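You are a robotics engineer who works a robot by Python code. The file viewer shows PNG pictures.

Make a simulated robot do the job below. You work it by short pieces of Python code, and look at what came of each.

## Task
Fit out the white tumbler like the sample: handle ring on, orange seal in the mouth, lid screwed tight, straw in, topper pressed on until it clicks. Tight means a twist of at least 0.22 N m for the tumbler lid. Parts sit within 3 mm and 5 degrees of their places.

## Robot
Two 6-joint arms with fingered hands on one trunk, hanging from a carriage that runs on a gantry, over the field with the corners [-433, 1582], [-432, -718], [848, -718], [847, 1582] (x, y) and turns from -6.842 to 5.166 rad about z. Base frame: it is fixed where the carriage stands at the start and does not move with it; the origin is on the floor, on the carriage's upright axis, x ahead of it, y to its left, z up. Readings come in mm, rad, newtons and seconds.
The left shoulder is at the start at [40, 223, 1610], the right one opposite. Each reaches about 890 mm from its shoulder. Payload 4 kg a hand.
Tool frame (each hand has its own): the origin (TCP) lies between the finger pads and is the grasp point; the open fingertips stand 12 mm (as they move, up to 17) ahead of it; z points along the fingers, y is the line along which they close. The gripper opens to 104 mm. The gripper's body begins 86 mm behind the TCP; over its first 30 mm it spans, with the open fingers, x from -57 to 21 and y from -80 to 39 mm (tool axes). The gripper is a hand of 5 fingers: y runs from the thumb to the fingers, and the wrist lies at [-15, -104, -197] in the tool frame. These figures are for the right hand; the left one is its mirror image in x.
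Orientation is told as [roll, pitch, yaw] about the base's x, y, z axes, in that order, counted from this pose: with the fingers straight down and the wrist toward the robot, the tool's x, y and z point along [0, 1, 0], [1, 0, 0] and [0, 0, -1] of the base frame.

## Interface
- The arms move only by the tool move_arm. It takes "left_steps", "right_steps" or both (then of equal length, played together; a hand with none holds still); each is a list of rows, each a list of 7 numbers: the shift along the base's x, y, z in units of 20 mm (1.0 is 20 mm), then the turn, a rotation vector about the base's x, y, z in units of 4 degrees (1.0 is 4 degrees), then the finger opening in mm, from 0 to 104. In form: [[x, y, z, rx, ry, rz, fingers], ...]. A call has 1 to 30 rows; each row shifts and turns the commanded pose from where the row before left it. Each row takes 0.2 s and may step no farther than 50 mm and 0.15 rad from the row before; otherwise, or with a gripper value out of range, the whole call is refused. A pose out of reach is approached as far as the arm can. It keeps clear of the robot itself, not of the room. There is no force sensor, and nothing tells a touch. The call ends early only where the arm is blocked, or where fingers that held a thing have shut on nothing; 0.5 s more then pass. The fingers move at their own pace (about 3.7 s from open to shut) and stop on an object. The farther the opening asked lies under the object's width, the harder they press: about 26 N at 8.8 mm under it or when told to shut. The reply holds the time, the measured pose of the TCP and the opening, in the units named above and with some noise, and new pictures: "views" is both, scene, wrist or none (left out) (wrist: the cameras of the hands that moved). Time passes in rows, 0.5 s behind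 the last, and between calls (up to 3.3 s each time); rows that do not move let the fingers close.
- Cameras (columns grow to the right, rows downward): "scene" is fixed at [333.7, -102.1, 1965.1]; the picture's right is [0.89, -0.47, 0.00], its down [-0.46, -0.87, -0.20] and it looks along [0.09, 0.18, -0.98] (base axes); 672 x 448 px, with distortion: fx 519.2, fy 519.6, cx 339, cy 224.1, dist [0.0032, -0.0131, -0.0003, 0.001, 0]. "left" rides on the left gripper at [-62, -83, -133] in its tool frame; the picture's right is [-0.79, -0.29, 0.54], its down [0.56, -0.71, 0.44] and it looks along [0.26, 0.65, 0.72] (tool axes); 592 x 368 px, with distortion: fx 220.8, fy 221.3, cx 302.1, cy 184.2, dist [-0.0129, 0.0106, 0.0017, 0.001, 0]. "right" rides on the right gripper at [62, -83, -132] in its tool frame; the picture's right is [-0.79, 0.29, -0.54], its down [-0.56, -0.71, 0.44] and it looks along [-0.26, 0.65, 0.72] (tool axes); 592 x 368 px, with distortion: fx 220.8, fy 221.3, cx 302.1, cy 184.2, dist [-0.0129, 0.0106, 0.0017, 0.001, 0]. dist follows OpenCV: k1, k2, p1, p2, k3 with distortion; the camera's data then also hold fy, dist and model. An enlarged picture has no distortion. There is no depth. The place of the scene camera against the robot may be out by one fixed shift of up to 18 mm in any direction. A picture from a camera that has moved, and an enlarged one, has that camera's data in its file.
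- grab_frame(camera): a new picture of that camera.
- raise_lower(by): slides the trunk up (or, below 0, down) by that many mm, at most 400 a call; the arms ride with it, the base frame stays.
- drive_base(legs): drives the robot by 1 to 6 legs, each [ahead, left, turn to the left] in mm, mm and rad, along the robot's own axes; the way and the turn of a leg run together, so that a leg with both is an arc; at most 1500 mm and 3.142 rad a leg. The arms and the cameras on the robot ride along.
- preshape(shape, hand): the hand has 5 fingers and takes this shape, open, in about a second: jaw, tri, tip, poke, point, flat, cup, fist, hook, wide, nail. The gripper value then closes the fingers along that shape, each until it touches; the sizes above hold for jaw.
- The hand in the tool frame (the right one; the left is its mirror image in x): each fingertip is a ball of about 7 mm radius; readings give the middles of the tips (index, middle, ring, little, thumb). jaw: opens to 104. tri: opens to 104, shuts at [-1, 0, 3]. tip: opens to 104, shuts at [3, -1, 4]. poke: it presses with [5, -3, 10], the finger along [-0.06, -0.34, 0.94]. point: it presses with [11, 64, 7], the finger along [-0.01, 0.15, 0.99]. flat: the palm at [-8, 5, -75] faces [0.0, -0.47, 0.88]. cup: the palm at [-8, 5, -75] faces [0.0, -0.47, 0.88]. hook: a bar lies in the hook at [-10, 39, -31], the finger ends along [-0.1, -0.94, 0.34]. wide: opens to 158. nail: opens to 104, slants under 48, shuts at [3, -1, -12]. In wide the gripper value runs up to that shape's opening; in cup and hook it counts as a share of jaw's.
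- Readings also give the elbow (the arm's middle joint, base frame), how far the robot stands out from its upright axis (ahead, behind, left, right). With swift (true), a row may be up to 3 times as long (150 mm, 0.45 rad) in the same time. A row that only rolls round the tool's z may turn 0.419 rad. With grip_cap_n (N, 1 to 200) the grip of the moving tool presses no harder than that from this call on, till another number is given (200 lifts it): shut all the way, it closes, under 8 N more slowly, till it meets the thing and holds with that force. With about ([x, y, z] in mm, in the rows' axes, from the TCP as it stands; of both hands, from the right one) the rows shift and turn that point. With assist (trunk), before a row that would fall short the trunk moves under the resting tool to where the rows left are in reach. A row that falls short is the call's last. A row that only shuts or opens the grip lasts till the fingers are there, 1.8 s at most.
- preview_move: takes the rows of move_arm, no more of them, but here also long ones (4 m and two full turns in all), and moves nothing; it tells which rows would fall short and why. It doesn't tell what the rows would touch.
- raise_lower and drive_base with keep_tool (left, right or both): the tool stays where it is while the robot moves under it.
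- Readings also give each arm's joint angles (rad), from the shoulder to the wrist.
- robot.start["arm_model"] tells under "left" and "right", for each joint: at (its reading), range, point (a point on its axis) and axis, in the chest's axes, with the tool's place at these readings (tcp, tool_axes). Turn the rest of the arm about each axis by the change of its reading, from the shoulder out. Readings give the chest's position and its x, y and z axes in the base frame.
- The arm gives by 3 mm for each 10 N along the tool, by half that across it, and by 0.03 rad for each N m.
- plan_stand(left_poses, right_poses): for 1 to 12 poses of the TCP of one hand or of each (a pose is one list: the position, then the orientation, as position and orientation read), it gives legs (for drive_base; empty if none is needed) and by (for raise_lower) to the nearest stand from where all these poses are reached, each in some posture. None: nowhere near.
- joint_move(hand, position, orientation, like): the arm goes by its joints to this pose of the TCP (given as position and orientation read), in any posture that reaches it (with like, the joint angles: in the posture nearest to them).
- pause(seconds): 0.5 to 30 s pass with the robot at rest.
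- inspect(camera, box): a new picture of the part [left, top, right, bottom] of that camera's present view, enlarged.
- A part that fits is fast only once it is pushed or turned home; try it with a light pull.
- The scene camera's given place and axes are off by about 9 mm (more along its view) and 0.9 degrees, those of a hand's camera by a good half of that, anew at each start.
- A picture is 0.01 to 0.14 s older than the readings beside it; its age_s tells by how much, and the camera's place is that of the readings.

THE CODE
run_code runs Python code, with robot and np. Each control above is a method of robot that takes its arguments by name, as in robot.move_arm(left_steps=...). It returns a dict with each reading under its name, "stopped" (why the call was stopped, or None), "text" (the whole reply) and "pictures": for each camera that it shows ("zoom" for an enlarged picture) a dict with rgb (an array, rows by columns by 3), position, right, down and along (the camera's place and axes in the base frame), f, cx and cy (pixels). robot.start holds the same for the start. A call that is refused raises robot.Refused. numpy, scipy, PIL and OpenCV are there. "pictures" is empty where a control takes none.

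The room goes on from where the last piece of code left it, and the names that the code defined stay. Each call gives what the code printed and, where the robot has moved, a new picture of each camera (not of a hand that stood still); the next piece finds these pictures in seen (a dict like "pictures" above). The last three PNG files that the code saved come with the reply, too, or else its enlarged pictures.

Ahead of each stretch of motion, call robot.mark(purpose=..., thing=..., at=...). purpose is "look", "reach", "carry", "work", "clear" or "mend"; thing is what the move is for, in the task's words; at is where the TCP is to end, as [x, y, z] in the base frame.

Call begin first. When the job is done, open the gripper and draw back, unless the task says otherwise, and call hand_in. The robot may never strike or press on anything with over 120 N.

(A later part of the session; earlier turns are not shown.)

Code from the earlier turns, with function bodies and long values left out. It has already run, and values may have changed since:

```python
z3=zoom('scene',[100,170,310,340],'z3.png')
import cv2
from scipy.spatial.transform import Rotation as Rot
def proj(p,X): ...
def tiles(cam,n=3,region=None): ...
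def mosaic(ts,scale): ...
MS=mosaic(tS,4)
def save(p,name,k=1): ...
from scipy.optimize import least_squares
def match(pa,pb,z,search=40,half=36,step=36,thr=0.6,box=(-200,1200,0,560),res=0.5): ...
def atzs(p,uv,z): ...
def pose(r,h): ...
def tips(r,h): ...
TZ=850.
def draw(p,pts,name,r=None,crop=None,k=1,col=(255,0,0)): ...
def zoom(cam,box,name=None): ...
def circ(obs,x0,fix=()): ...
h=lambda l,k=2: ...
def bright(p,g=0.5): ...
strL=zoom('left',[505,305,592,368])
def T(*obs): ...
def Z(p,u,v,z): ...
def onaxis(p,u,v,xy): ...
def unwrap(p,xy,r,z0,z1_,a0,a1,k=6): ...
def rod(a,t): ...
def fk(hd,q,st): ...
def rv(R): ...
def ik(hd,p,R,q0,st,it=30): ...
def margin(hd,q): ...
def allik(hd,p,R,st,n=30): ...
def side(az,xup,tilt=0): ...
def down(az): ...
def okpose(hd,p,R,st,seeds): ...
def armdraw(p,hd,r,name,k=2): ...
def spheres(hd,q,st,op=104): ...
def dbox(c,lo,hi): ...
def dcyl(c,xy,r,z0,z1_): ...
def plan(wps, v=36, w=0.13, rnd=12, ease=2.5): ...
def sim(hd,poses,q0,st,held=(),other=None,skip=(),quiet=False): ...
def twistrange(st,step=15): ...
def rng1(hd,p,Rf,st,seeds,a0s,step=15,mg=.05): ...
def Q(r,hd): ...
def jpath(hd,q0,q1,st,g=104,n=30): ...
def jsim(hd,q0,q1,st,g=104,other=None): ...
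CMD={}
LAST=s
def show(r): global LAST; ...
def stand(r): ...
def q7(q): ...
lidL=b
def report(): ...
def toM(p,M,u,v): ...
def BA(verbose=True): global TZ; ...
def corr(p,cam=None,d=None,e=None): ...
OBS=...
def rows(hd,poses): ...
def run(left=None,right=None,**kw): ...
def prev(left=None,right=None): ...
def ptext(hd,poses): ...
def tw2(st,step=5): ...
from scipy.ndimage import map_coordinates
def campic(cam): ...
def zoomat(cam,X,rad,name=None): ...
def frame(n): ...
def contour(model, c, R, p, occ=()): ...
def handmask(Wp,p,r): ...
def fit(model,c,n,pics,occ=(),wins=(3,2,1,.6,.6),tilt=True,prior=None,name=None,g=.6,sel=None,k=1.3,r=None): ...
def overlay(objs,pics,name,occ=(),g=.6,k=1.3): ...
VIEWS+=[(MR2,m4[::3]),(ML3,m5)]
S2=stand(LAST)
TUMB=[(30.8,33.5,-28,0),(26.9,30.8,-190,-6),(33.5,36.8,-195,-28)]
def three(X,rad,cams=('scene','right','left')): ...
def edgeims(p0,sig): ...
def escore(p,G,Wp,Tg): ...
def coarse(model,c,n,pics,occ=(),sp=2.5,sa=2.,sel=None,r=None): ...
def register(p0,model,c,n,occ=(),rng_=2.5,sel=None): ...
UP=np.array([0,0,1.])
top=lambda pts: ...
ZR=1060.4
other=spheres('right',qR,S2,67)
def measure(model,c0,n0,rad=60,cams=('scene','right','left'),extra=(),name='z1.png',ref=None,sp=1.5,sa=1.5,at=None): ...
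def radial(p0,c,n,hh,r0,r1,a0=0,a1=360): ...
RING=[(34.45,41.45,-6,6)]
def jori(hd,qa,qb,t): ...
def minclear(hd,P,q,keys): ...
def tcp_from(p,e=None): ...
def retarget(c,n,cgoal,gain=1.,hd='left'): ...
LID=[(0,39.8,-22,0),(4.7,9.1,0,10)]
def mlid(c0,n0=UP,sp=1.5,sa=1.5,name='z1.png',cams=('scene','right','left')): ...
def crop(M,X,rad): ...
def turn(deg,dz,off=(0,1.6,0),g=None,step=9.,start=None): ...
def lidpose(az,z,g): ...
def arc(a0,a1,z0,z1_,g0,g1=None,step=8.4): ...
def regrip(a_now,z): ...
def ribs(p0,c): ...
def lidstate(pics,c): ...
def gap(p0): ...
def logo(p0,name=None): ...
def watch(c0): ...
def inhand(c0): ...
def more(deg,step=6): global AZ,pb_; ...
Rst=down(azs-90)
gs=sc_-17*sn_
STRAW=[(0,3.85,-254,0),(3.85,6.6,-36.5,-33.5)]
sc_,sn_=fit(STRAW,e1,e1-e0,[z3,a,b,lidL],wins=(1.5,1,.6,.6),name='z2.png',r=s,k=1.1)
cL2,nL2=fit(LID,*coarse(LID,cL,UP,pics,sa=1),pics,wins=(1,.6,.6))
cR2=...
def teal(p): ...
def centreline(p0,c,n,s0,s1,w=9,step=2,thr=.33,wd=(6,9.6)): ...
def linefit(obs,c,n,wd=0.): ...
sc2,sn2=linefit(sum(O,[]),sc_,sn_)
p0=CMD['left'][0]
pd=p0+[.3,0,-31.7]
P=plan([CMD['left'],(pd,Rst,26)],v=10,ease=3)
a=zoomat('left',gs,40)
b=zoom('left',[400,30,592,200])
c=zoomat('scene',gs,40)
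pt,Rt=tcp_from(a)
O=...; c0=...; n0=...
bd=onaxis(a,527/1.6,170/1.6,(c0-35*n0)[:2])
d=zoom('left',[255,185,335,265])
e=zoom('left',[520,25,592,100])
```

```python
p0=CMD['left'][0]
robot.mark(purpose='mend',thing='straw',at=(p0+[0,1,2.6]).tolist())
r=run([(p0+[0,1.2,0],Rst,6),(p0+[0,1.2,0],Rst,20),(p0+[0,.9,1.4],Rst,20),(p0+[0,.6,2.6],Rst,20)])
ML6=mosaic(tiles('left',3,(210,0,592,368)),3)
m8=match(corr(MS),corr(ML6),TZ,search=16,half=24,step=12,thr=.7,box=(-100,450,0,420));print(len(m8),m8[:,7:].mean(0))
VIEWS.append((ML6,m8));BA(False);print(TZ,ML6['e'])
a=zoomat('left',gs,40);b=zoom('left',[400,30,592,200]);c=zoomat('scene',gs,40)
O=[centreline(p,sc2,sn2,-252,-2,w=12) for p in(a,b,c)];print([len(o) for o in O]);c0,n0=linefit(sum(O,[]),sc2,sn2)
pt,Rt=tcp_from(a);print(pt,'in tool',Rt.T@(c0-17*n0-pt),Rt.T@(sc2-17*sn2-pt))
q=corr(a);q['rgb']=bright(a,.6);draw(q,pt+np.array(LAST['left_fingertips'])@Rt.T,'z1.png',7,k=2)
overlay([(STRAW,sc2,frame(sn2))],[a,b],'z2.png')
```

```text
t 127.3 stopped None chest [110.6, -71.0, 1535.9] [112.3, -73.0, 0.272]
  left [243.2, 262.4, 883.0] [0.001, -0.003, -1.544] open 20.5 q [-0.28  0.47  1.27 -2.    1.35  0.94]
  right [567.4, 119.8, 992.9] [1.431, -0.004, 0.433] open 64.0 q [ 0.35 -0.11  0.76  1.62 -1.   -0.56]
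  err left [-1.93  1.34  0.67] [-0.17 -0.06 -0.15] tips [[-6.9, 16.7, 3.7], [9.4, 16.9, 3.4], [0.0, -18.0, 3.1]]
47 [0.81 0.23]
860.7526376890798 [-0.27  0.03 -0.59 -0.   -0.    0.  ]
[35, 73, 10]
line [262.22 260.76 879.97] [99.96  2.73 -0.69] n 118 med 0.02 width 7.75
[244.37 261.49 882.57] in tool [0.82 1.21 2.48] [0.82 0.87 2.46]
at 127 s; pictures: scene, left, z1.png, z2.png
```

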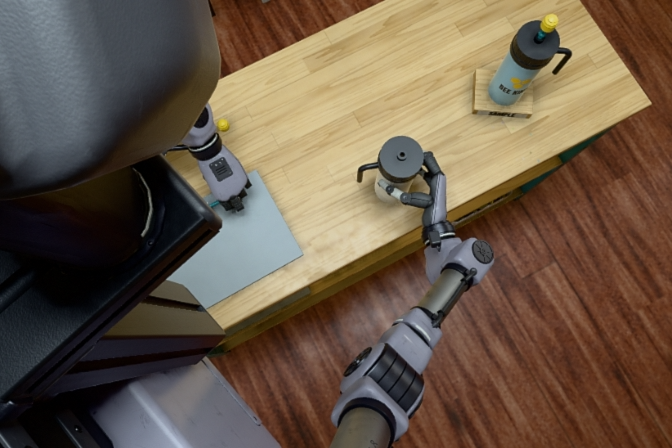

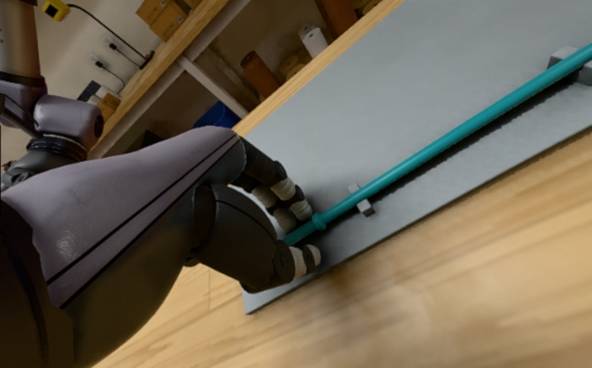

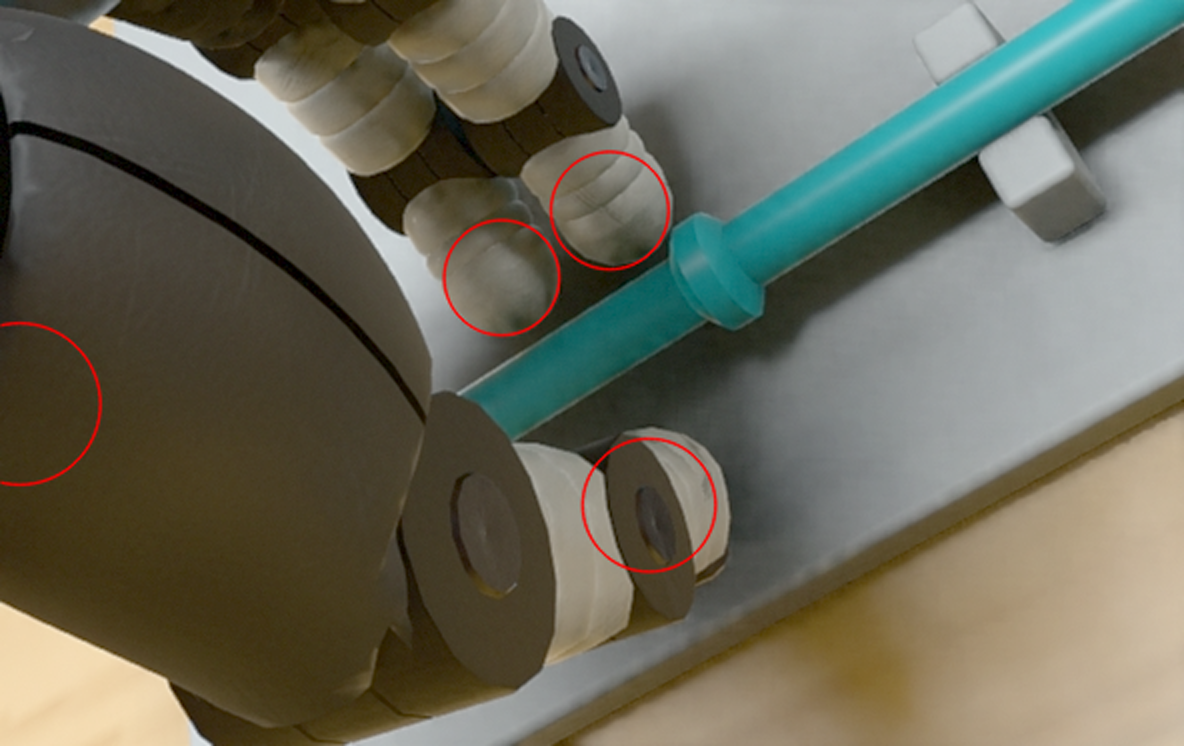

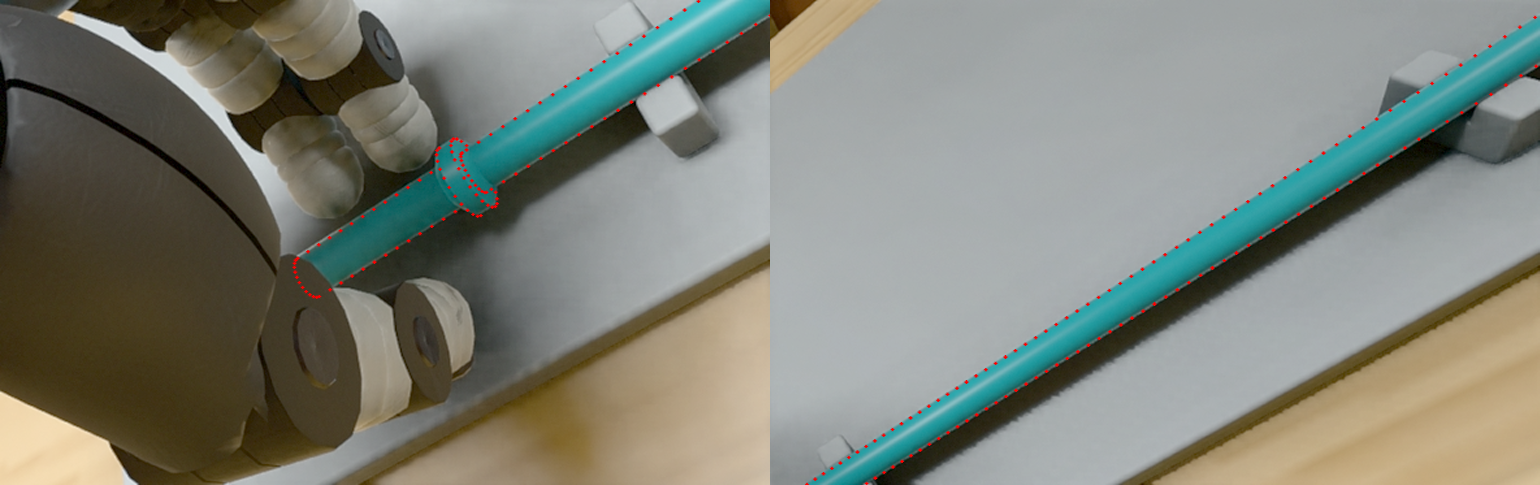

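```python
p0=CMD['left'][0];p1_=p0+[.3,-1.2,1.7]
r=run([(p1_,Rst,20),(p1_,Rst,20),(p1_,Rst,20),(p1_,Rst,0)],grip_cap_n=6)
a=zoomat('left',gs,40);b=zoom('left',[400,30,592,200]);c=zoomat('scene',gs,40)
O=[centreline(p,sc2,sn2,-252,-2,w=12) for p in(a,b,c)];print([len(o) for o in O]);c0,n0=linefit(sum(O,[]),sc2,sn2)
pt,Rt=tcp_from(a);print(pt,'in tool',Rt.T@(c0-17*n0-pt))
overlay([(STRAW,sc2,frame(sn2))],[a,b],'z2.png',k=1.5)
```

```text
t 129.6 stopped None chest [110.6, -71.0, 1536.0] [112.3, -73.1, 0.272]
  left [244.4, 260.9, 884.9] [0.003, -0.003, -1.544] open 3.8 q [-0.28  0.47  1.28 -2.    1.36  0.95]
  right [567.5, 119.6, 993.0] [1.431, -0.004, 0.433] open 64.1 q [ 0.35 -0.11  0.76  1.62 -1.   -0.56]
  err left [-1.03  1.04  0.87] [-0.17 -0.18 -0.15] tips [[-6.1, 5.1, 2.7], [9.3, 4.9, 2.7], [-0.3, -5.3, 0.6]]
[24, 38, 10]
line [262.13 263.14 874.74] [ 99.82   6.42 -10.6 ] n 72 med 0.04 width 7.85
[244.12 259.14 886.3 ] in tool [ 1.2  -2.92  9.76]
at 130 s; pictures: scene, left, z2.png
```

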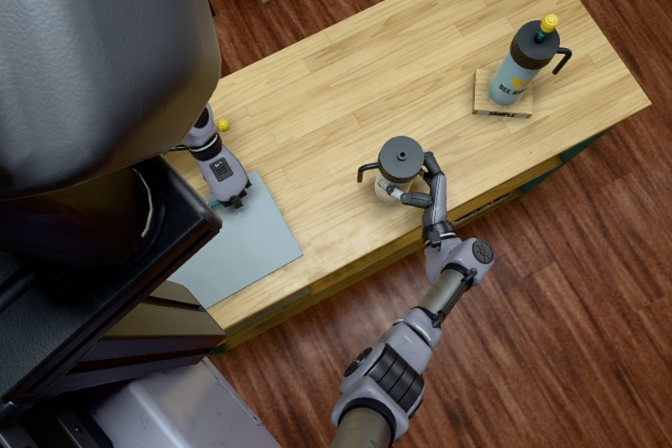

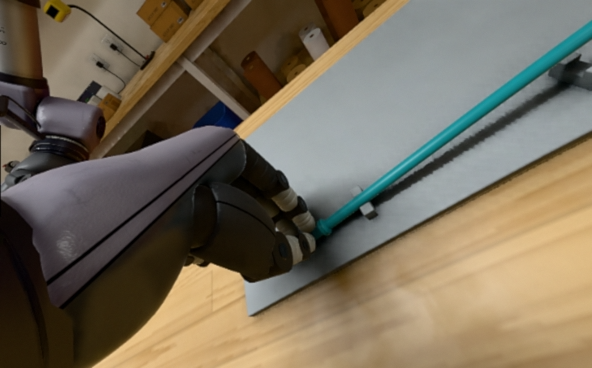

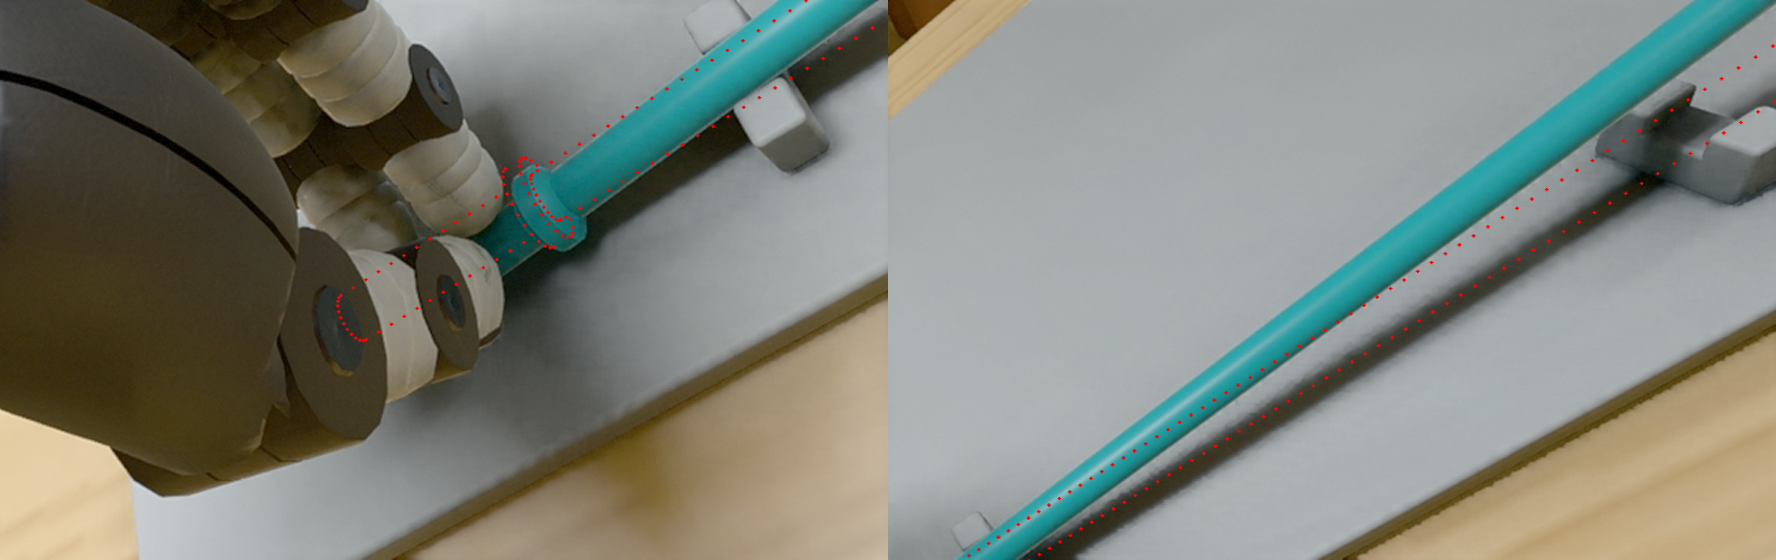

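```python
p0=CMD['left'][0];gs2=sc2-92*sn2;pn=p0+np.r_[(gs2-(sc2-17.6*sn2))[:2],0]+[0,.3,-.6]
robot.mark(purpose='mend',thing='straw',at=pn.tolist())
P=[(p0+[0,-1.2,.8],Rst,0),(p0+[0,-1.8,2.4],Rst,0),(p0+[0,-1.8,4.4],Rst,0),(p0+[0,-1.8,7],Rst,0)]
P+=plan([P[-1],(p0+[0,-1.5,20],Rst,6),(pn+[0,0,20],Rst,24),(pn+[0,0,10],Rst,24)],v=14,rnd=4)
r=run(P)
a=zoomat('left',gs2,45);b=zoom('left',[380,30,592,220]);c=zoomat('scene',gs,40)
O=[centreline(p,sc2,sn2,-252,-2,w=12) for p in(a,b,c)];print([len(o) for o in O]);c0,n0=linefit(sum(O,[]),sc2,sn2)
overlay([(STRAW,sc2,frame(sn2))],[a,b,c],'z2.png',k=1.2)
```

```text
t 132.7 stopped None chest [110.6, -71.0, 1535.9] [112.3, -73.0, 0.272]
  left [170.2, 259.2, 896.1] [0.003, -0.003, -1.544] open 24.3 q [-0.5   0.56  1.41 -1.88  1.25  0.92]
  right [567.3, 119.7, 992.9] [1.431, -0.005, 0.433] open 64.8 q [ 0.35 -0.11  0.75  1.63 -1.   -0.57]
  err left [-0.86  1.33  2.67] [-0.17 -0.18 -0.15] tips [[-6.2, 18.9, 4.1], [9.8, 18.9, 4.3], [-0.1, -19.6, 3.3]]
[46, 62, 19]
line [262.2  261.49 879.87] [99.95  3.17  0.16] n 127 med 0.04 width 7.95
at 133 s; pictures: scene, left, z2.png
```

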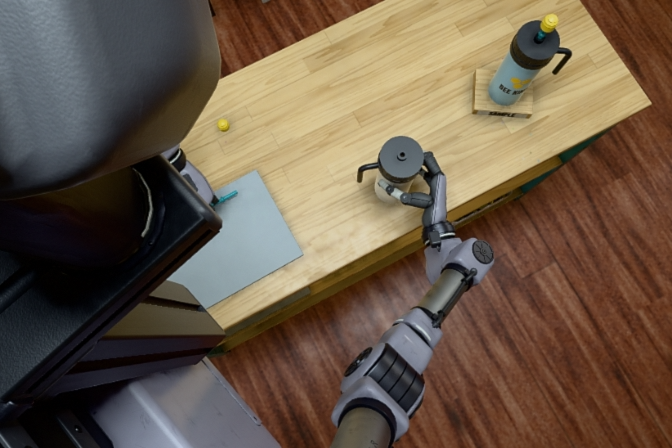

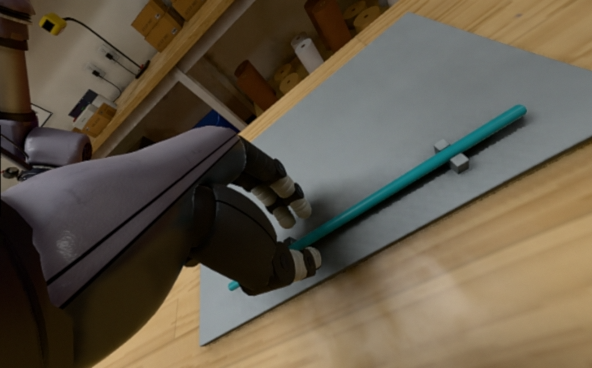

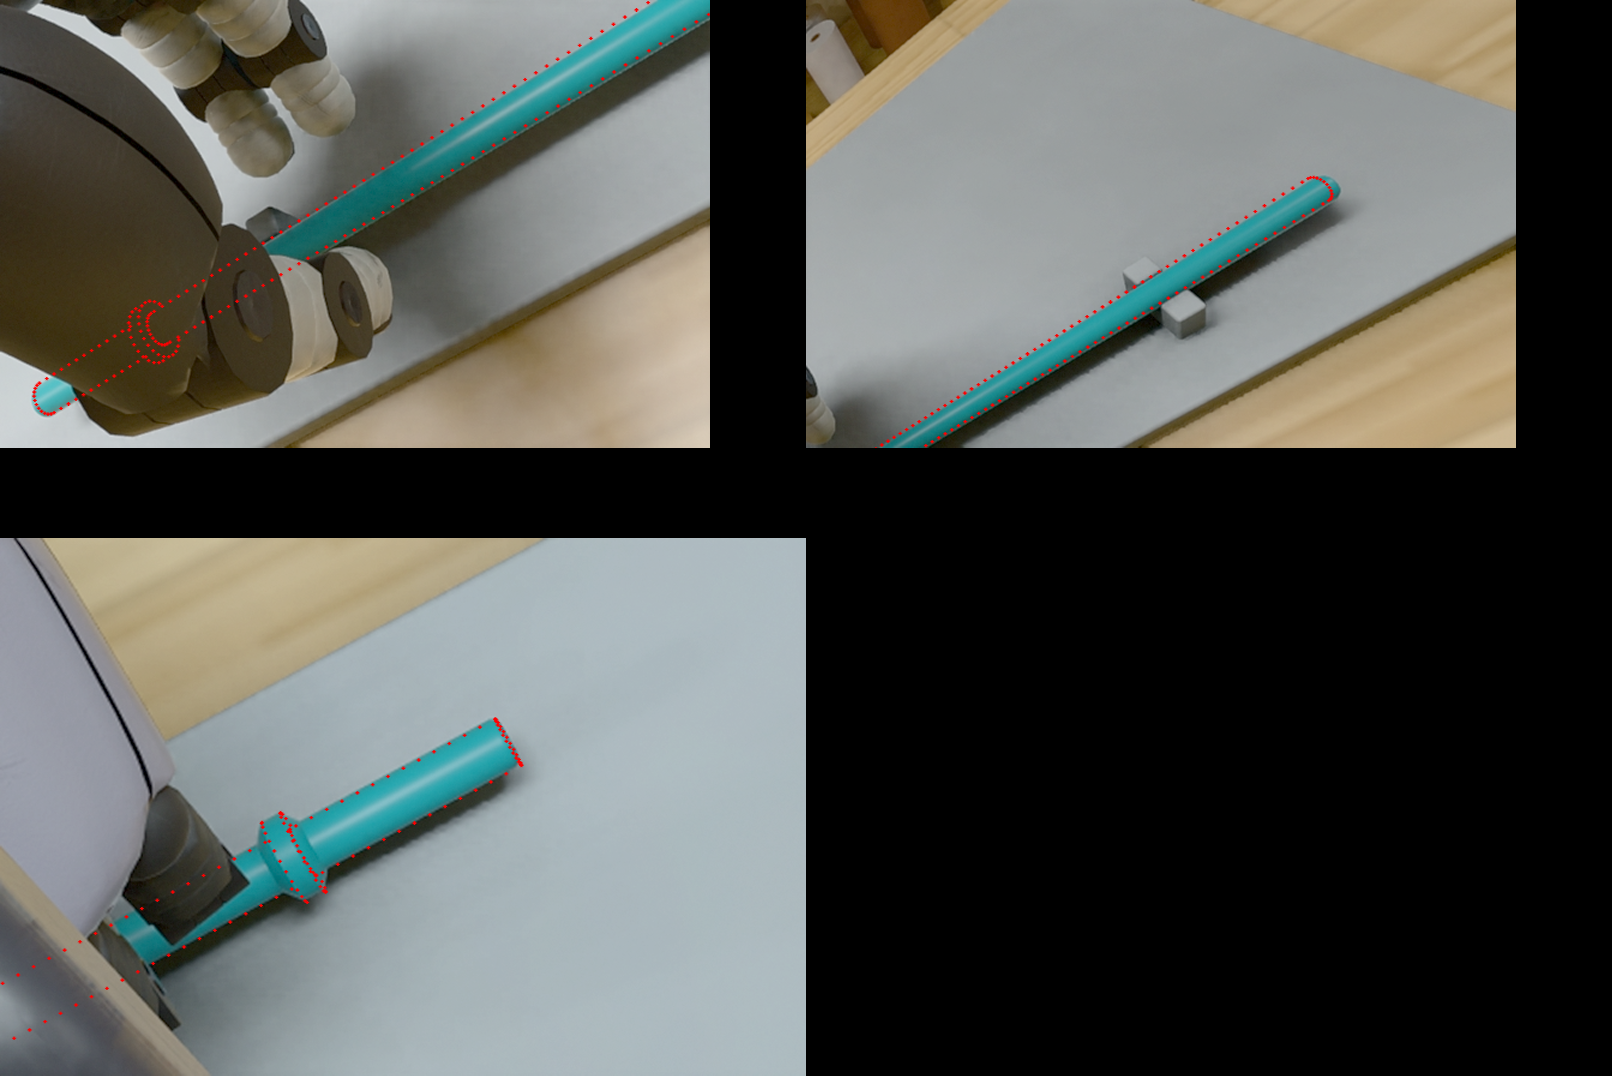

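```python
def locate(box=(-100,450,0,420)):
    M=mosaic(tiles('left',3,(210,0,592,368)),3)
    m=match(corr(MS),corr(M),TZ,search=16,half=24,step=12,thr=.7,box=box);S=corr(MS);X=atzs(S,m[:,:2],TZ);sig=np.r_[1,1,1,.0015,.0015,.0015]
    def f(x):
        q=corr(M,e=x*sig);return np.r_[x,((proj(q,X)-m[:,2:4])/q['f']*((X-q['position'])@q['along'])[:,None]).ravel()/.25]
    M['e']=least_squares(f,np.zeros(6),loss='soft_l1').x*sig;VIEWS.append((M,m));pt,Rt=tcp_from(M);print('located',len(m),pt,M['e'][:3]);return pt,Rt
pt,Rt=locate();v=Rt.T@(gs2-pt);print('straw in tool',v)
p0=CMD['left'][0];pd=p0+Rst@(v-[0,-.3,4.1])*[.5,1,1]
r=run(plan([CMD['left'],(pd,Rst,20)],v=5,ease=2))
pt,Rt=locate();v=Rt.T@(gs2-pt);print('straw in tool',v,Rt.T@sn2)
```

```text
located 40 [171.68 258.24 895.07] [-0.19  0.44  2.32]
straw in tool [-1.42 -0.19 14.78]
t 134.0 stopped None chest [110.6, -71.1, 1535.9] [112.3, -73.1, 0.272]
  left [169.3, 258.6, 884.5] [0.001, -0.003, -1.544] open 21.1 q [-0.49  0.54  1.36 -1.9   1.25  0.88]
  right [567.5, 119.6, 993.0] [1.431, -0.005, 0.433] open 64.9 q [ 0.35 -0.11  0.75  1.62 -1.   -0.56]
  err left [-1.05  0.88  1.75] [-0.17 -0.06 -0.15] tips [[-7.0, 17.2, 3.6], [9.8, 17.2, 4.0], [-0.4, -17.9, 2.4]]
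located 20 [169.77 258.32 883.85] [-0.59  1.2  -0.42]
straw in tool [ 0.48 -0.01  3.56] [ 1. -0.  0.]
at 134 s; pictures: scene, left, 471_zoom.png, 472_zoom.png, 473_zoom.png
```

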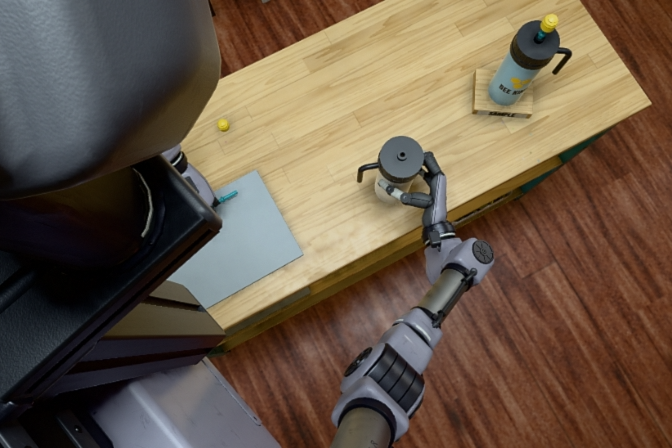

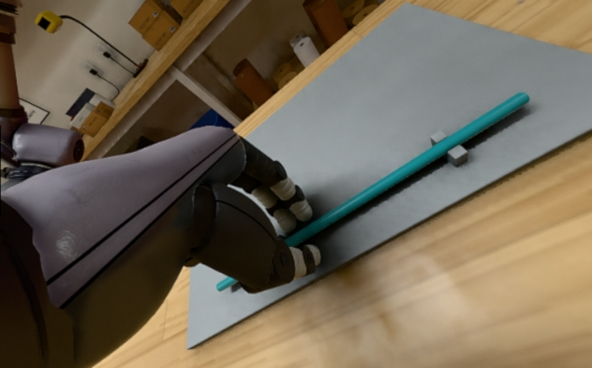

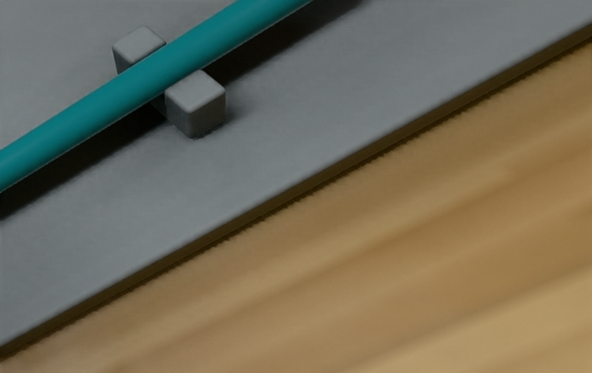

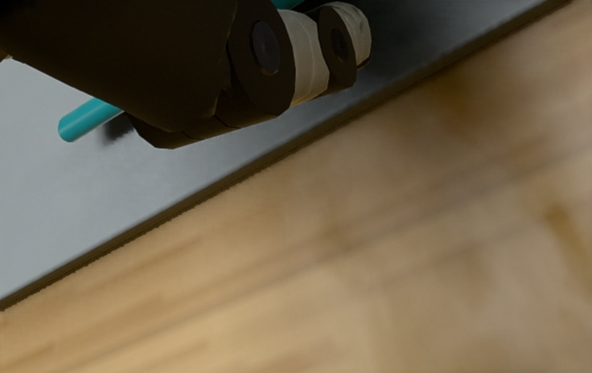

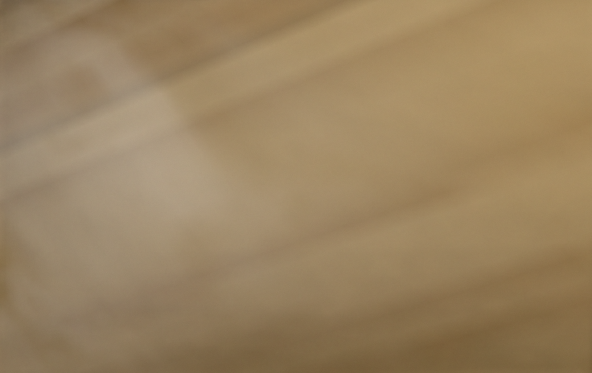

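```python
p0=CMD['left'][0]
r=run([(p0,Rst,0)],grip_cap_n=5)
def strawpics():
    return zoom('left',[215,170,385,305]),zoom('left',[380,50,592,220])
a,b=strawpics();c=zoomat('scene',gs,40)
O=[centreline(p,sc2,sn2,-252,-2,w=12) for p in(a,b,c)];print([len(o) for o in O]);c0,n0=linefit(sum(O,[]),sc2,sn2)
overlay([(STRAW,sc2,frame(sn2))],[a,b,c],'z2.png',k=1.3)
```

```text
t 135.7 stopped None chest [110.6, -71.1, 1535.9] [112.3, -73.1, 0.272]
  left [169.5, 257.7, 882.9] [0.003, -0.003, -1.545] open 4.3 q [-0.48  0.54  1.36 -1.9   1.25  0.88]
  right [567.5, 119.4, 993.0] [1.431, -0.005, 0.433] open 64.9 q [ 0.35 -0.11  0.75  1.62 -1.   -0.56]
  err left [-0.85 -0.02  0.15] [-0.17 -0.18 -0.21] tips [[-5.9, 7.6, 4.6], [9.6, 7.8, 3.8], [-0.1, -11.2, 2.9]]
[50, 64, 18]
line [262.19 261.56 880.15] [99.94  3.33 -0.15] n 132 med 0.04 width 7.85
at 136 s; pictures: scene, left, z2.png
```

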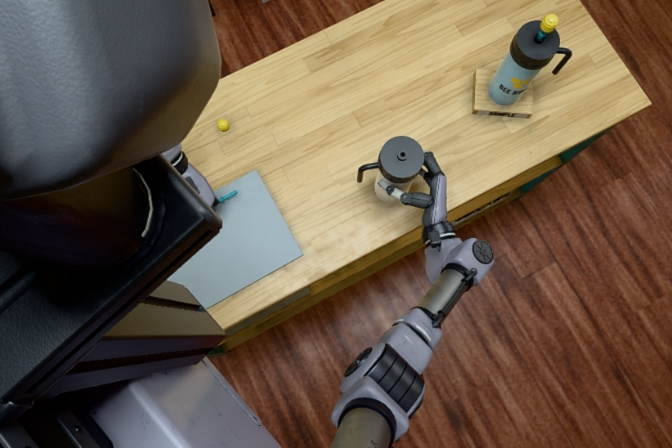

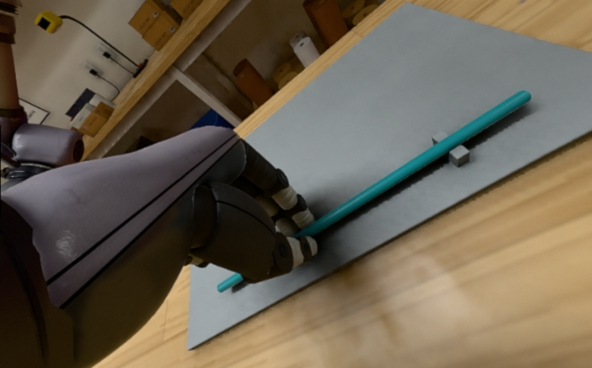

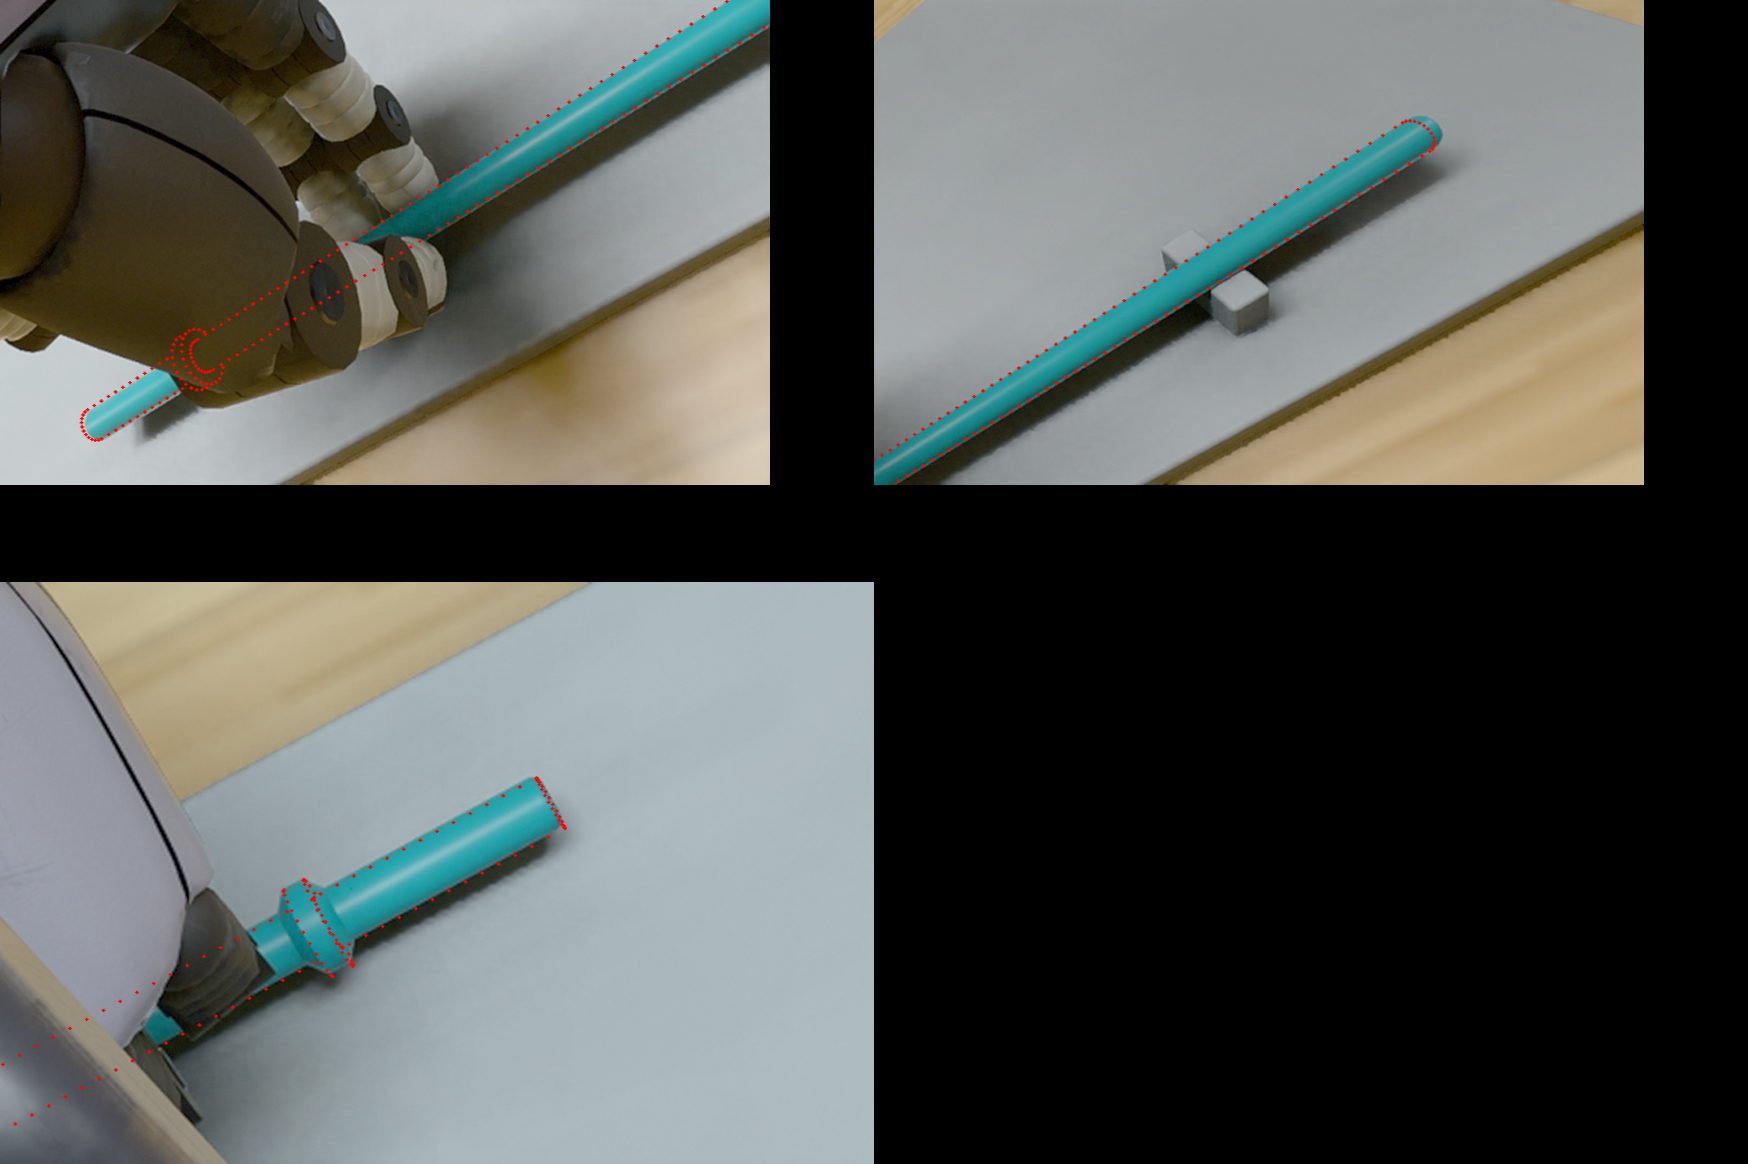

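```python
a0,b0=a,b
p0=CMD['left'][0]
robot.mark(purpose='carry',thing='straw',at=[*cL2[:2].tolist(),1245.])
r=run([(p0+[0,0,z_],Rst,0) for z_ in(1.5,5,10,14)])
a,b=strawpics();c=zoomat('scene',gs,40)
O=[centreline(p,sc2+[0,0,14],sn2,-252,-2,w=12) for p in(a,b,c)];print([len(o) for o in O]);c0,n0=linefit(sum(O,[]),sc2+[0,0,14],sn2)
pt,Rt=tcp_from(a);print(pt,'in tool',Rt.T@(c0-92*n0-pt),Rt.T@n0)
def cmp(p,q):
    im=bright(p,.7).copy();m=(teal(q)>.33).astype(np.uint8);im[(m-cv2.erode(m,np.ones((3,3),np.uint8)))>0]=(255,0,0);return im
save(np.hstack([cmp(a,a0),cmp(b,b0)]),'z1.png',1.5)
```

```text
t 137.0 stopped None chest [110.6, -71.1, 1535.9] [112.3, -73.0, 0.272]
  left [170.2, 258.2, 897.5] [0.001, -0.003, -1.545] open 3.7 q [-0.51  0.56  1.42 -1.88  1.26  0.93]
  right [567.3, 119.7, 993.0] [1.431, -0.005, 0.433] open 65.0 q [ 0.35 -0.11  0.75  1.62 -1.   -0.56]
  err left [-0.15  0.48  0.75] [-0.17 -0.06 -0.21] tips [[-5.9, 7.6, 4.6], [9.9, 7.7, 4.6], [-0.1, -11.2, 2.9]]
[48, 48, 13]
line [261.97 269.27 898.16] [99.71 11.1   1.45] n 109 med 0.04 width 7.5
[169.71 256.16 898.  ] in tool [ 0.91 -2.92  1.17] [ 1.   -0.08 -0.01]
at 137 s; pictures: scene, left, z1.png
```

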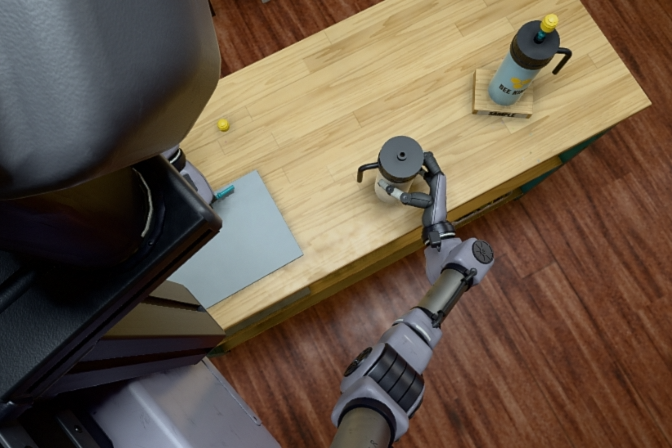

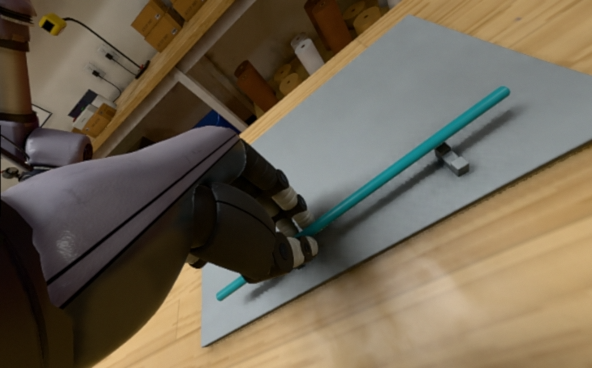

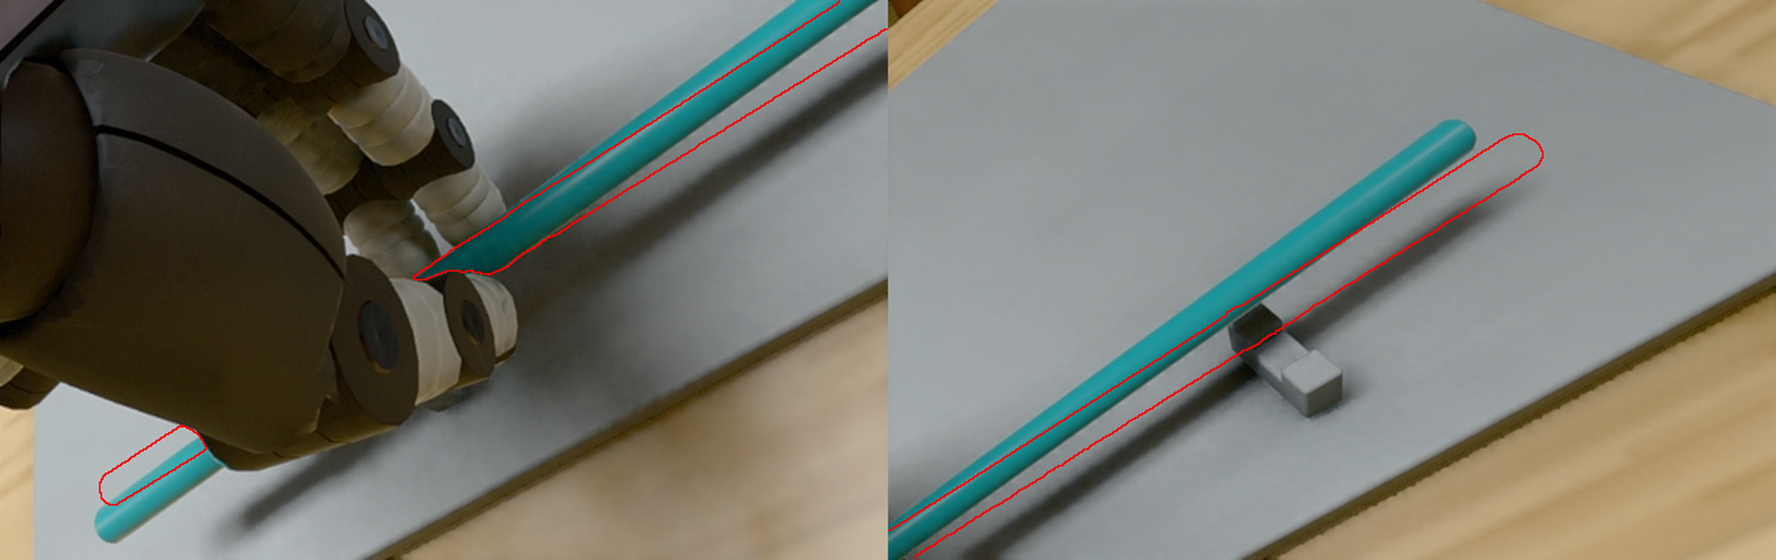

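```python
a1,b1=a,b
ns_t=Rt.T@n0;ps_t=np.array([0,-1.9,2.8])-ns_t*0.;tip_t=ps_t-161.5*ns_t;print(ns_t,tip_t)
pS=zoomat('scene',[*cL2[:2],1068],50);pS2=zoomat('scene',[*cL2[:2],965],85)
cL2,_=fit(LID,[*cL2[:2],ZR+7.7],UP,[pS],tilt=False,prior=np.array([0,0,100]),wins=(1,.6,.4))
pR=zoomat('right',[*cL2[:2],1062],55);pR2=zoom('right',[230,150,480,368])
register(pR,LID,cL2,UP,rng_=3)
cb,nb=fit(TUMB,cL2-[0,0,7.7],UP,[pS2,pR2],occ=[(LID,cL2,np.eye(3)),(RING,cR2,np.eye(3))],prior=np.ones(3)*30,sel=lambda q,i:(q[:,2]<-30)&(np.hypot(q[:,0],q[:,1])>36)&(q[:,2]>-190),wins=(3,2,1,.6),name='z1.png')
TU=cL2[:2].copy();HOLE=cL2+[0,0,10]
def upright(az):
    R=side(az,1);return Rot.from_rotvec(np.cross(R@ns_t,UP)).as_matrix()@R
OBS.pop('straw',0);OBS['rests']=lambda c:min(dbox(c,(50,240,860),(60,270,882)),dbox(c,(189,244,860),(199,274,882)))
heldstraw=[(ps_t+s_*ns_t,4) for s_ in(-158,-120,-80,-40,50,88)]
for az in(-25,-35,-45):
    Ru=upright(az);print(az,[okpose('left',HOLE+[0,0,z_]-Ru@tip_t,Ru,S2,[[0,.3,1.5,-1.5,1.3,-.5]]) for z_ in(15,-70,-140)])
Ru=upright(-35);pe=HOLE+[0,0,14]-Ru@tip_t;p0=CMD['left'][0]
qa,_=ik('left',p0+[0,0,30],Rst,Q(LAST,'left'),S2);qb=okpose('left',pe,Ru,S2,[[0,.3,1.5,-1.5,1.3,-.5]])[1]
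pa=p0+[0,0,30];pc=pe+[-10,4,16]
wps=[CMD['left'],(pa,Rst,0)]+[(pa+(pc-pa)*t+[0,0,55*np.sin(np.pi*t)],jori('left',qa,qb,t),0) for t in(.2,.4,.6,.8)]+[(pc,Ru,0),(pe,Ru,0)]
P=plan(wps,v=26,w=.1,rnd=10,ease=4)
sim('left',P,Q(LAST,'left'),S2,held=heldstraw,other=other);print(ptext('left',P))
```

```text
[ 1.   -0.08 -0.01] [-160.92   11.64    5.04]
fit [ 566.46  116.56 1068.1 ] tilt deg [-0. -0.] n [228] med 0.1
reg right [-1.1 -0.2]
fit [ 566.46  116.56 1060.4 ] tilt deg [0.37 0.27] n [86, 32] med 0.08
-25 [(np.float64(0.3315359260796857), array([ 0.1 ,  0.14,  1.63, -1.53,  1.36,  0.12])), (np.float64(0.2995842040185545), array([ 0.07,  0.1 ,  1.4 , -1.51,  1.36, -0.15])), (np.float64(0.2776203865195967), array([ 0.09,  0.08,  1.14, -1.48,  1.38, -0.39]))]
-35 [(np.float64(0.3422385760717425), array([ 0.2 ,  0.15,  1.5 , -1.49,  1.54,  0.07])), (np.float64(0.318033881497439), array([ 0.18,  0.12,  1.26, -1.51,  1.55, -0.19])), (np.float64(0.29999013585606543), array([ 0.21,  0.1 ,  0.99, -1.52,  1.56, -0.43]))]
-45 [(np.float64(0.27123606846421744), array([ 0.31,  0.14,  1.34, -1.48,  1.74,  0.02])), (np.float64(0.2631947092584985), array([ 0.3 ,  0.13,  1.09, -1.54,  1.74, -0.25])), (np.float64(0.26596883321464304), array([ 0.35,  0.11,  0.79, -1.6 ,  1.74, -0.51]))]
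left 26 rows; margin (0.34, 25, (0.2, 0.15, 1.5, -1.49, 1.54, 0.07)) sv 0.31 maxdq 0.1 end [ 0.2   0.15  1.5  -1.49  1.54  0.07] 
    {'table': (31.4, 'itip', 0), 'mat': (22.1, 'itip', 0), 'tumbler': (13.1, 'held', 25), 'rests': (12.1, 'mtip', 0)}
every row is in reach
at 137 s; pictures: scene, z1.png
```

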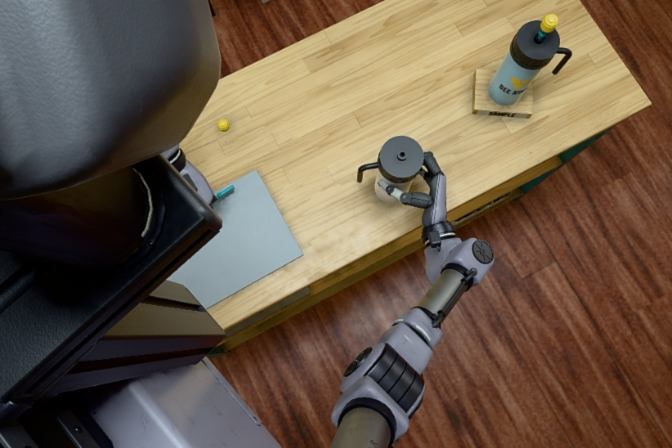

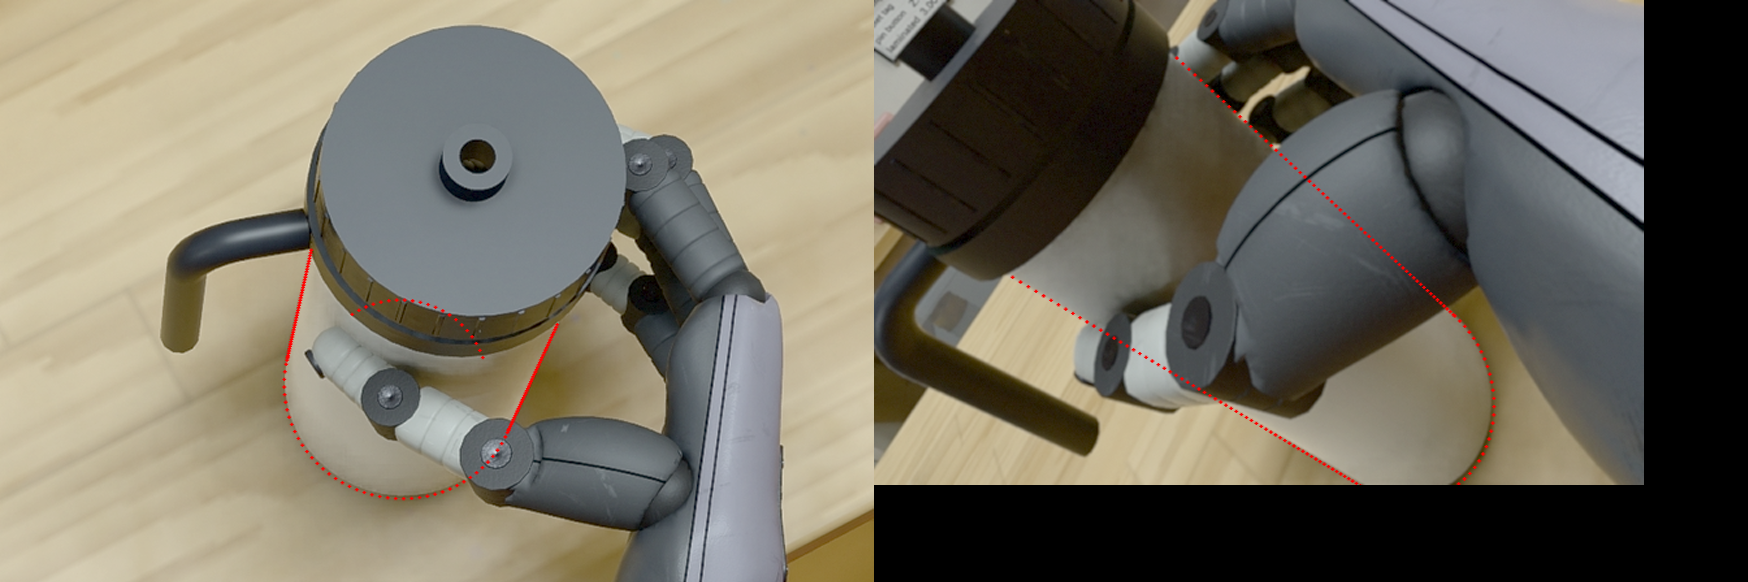

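```python
r=run(P)
a,b=strawpics();save(np.hstack([cmp(a,a1),cmp(b,b1)]),'z2.png',1.4)
```

```text
t 142.7 stopped None chest [110.6, -71.0, 1535.9] [112.3, -73.0, 0.272]
  left [560.9, 116.7, 1256.2] [1.561, 0.084, -2.183] open 4.2 q [ 0.2   0.15  1.51 -1.48  1.54  0.08]
  right [567.4, 119.7, 992.9] [1.431, -0.005, 0.433] open 63.7 q [ 0.35 -0.11  0.76  1.62 -1.   -0.56]
  err left [-2.19  0.07  2.72] [-0.13 -0.2  -0.06] tips [[-5.9, 7.6, 4.6], [9.9, 7.7, 4.6], [-0.1, -11.2, 2.9]]
at 143 s; pictures: scene, left, z2.png
```

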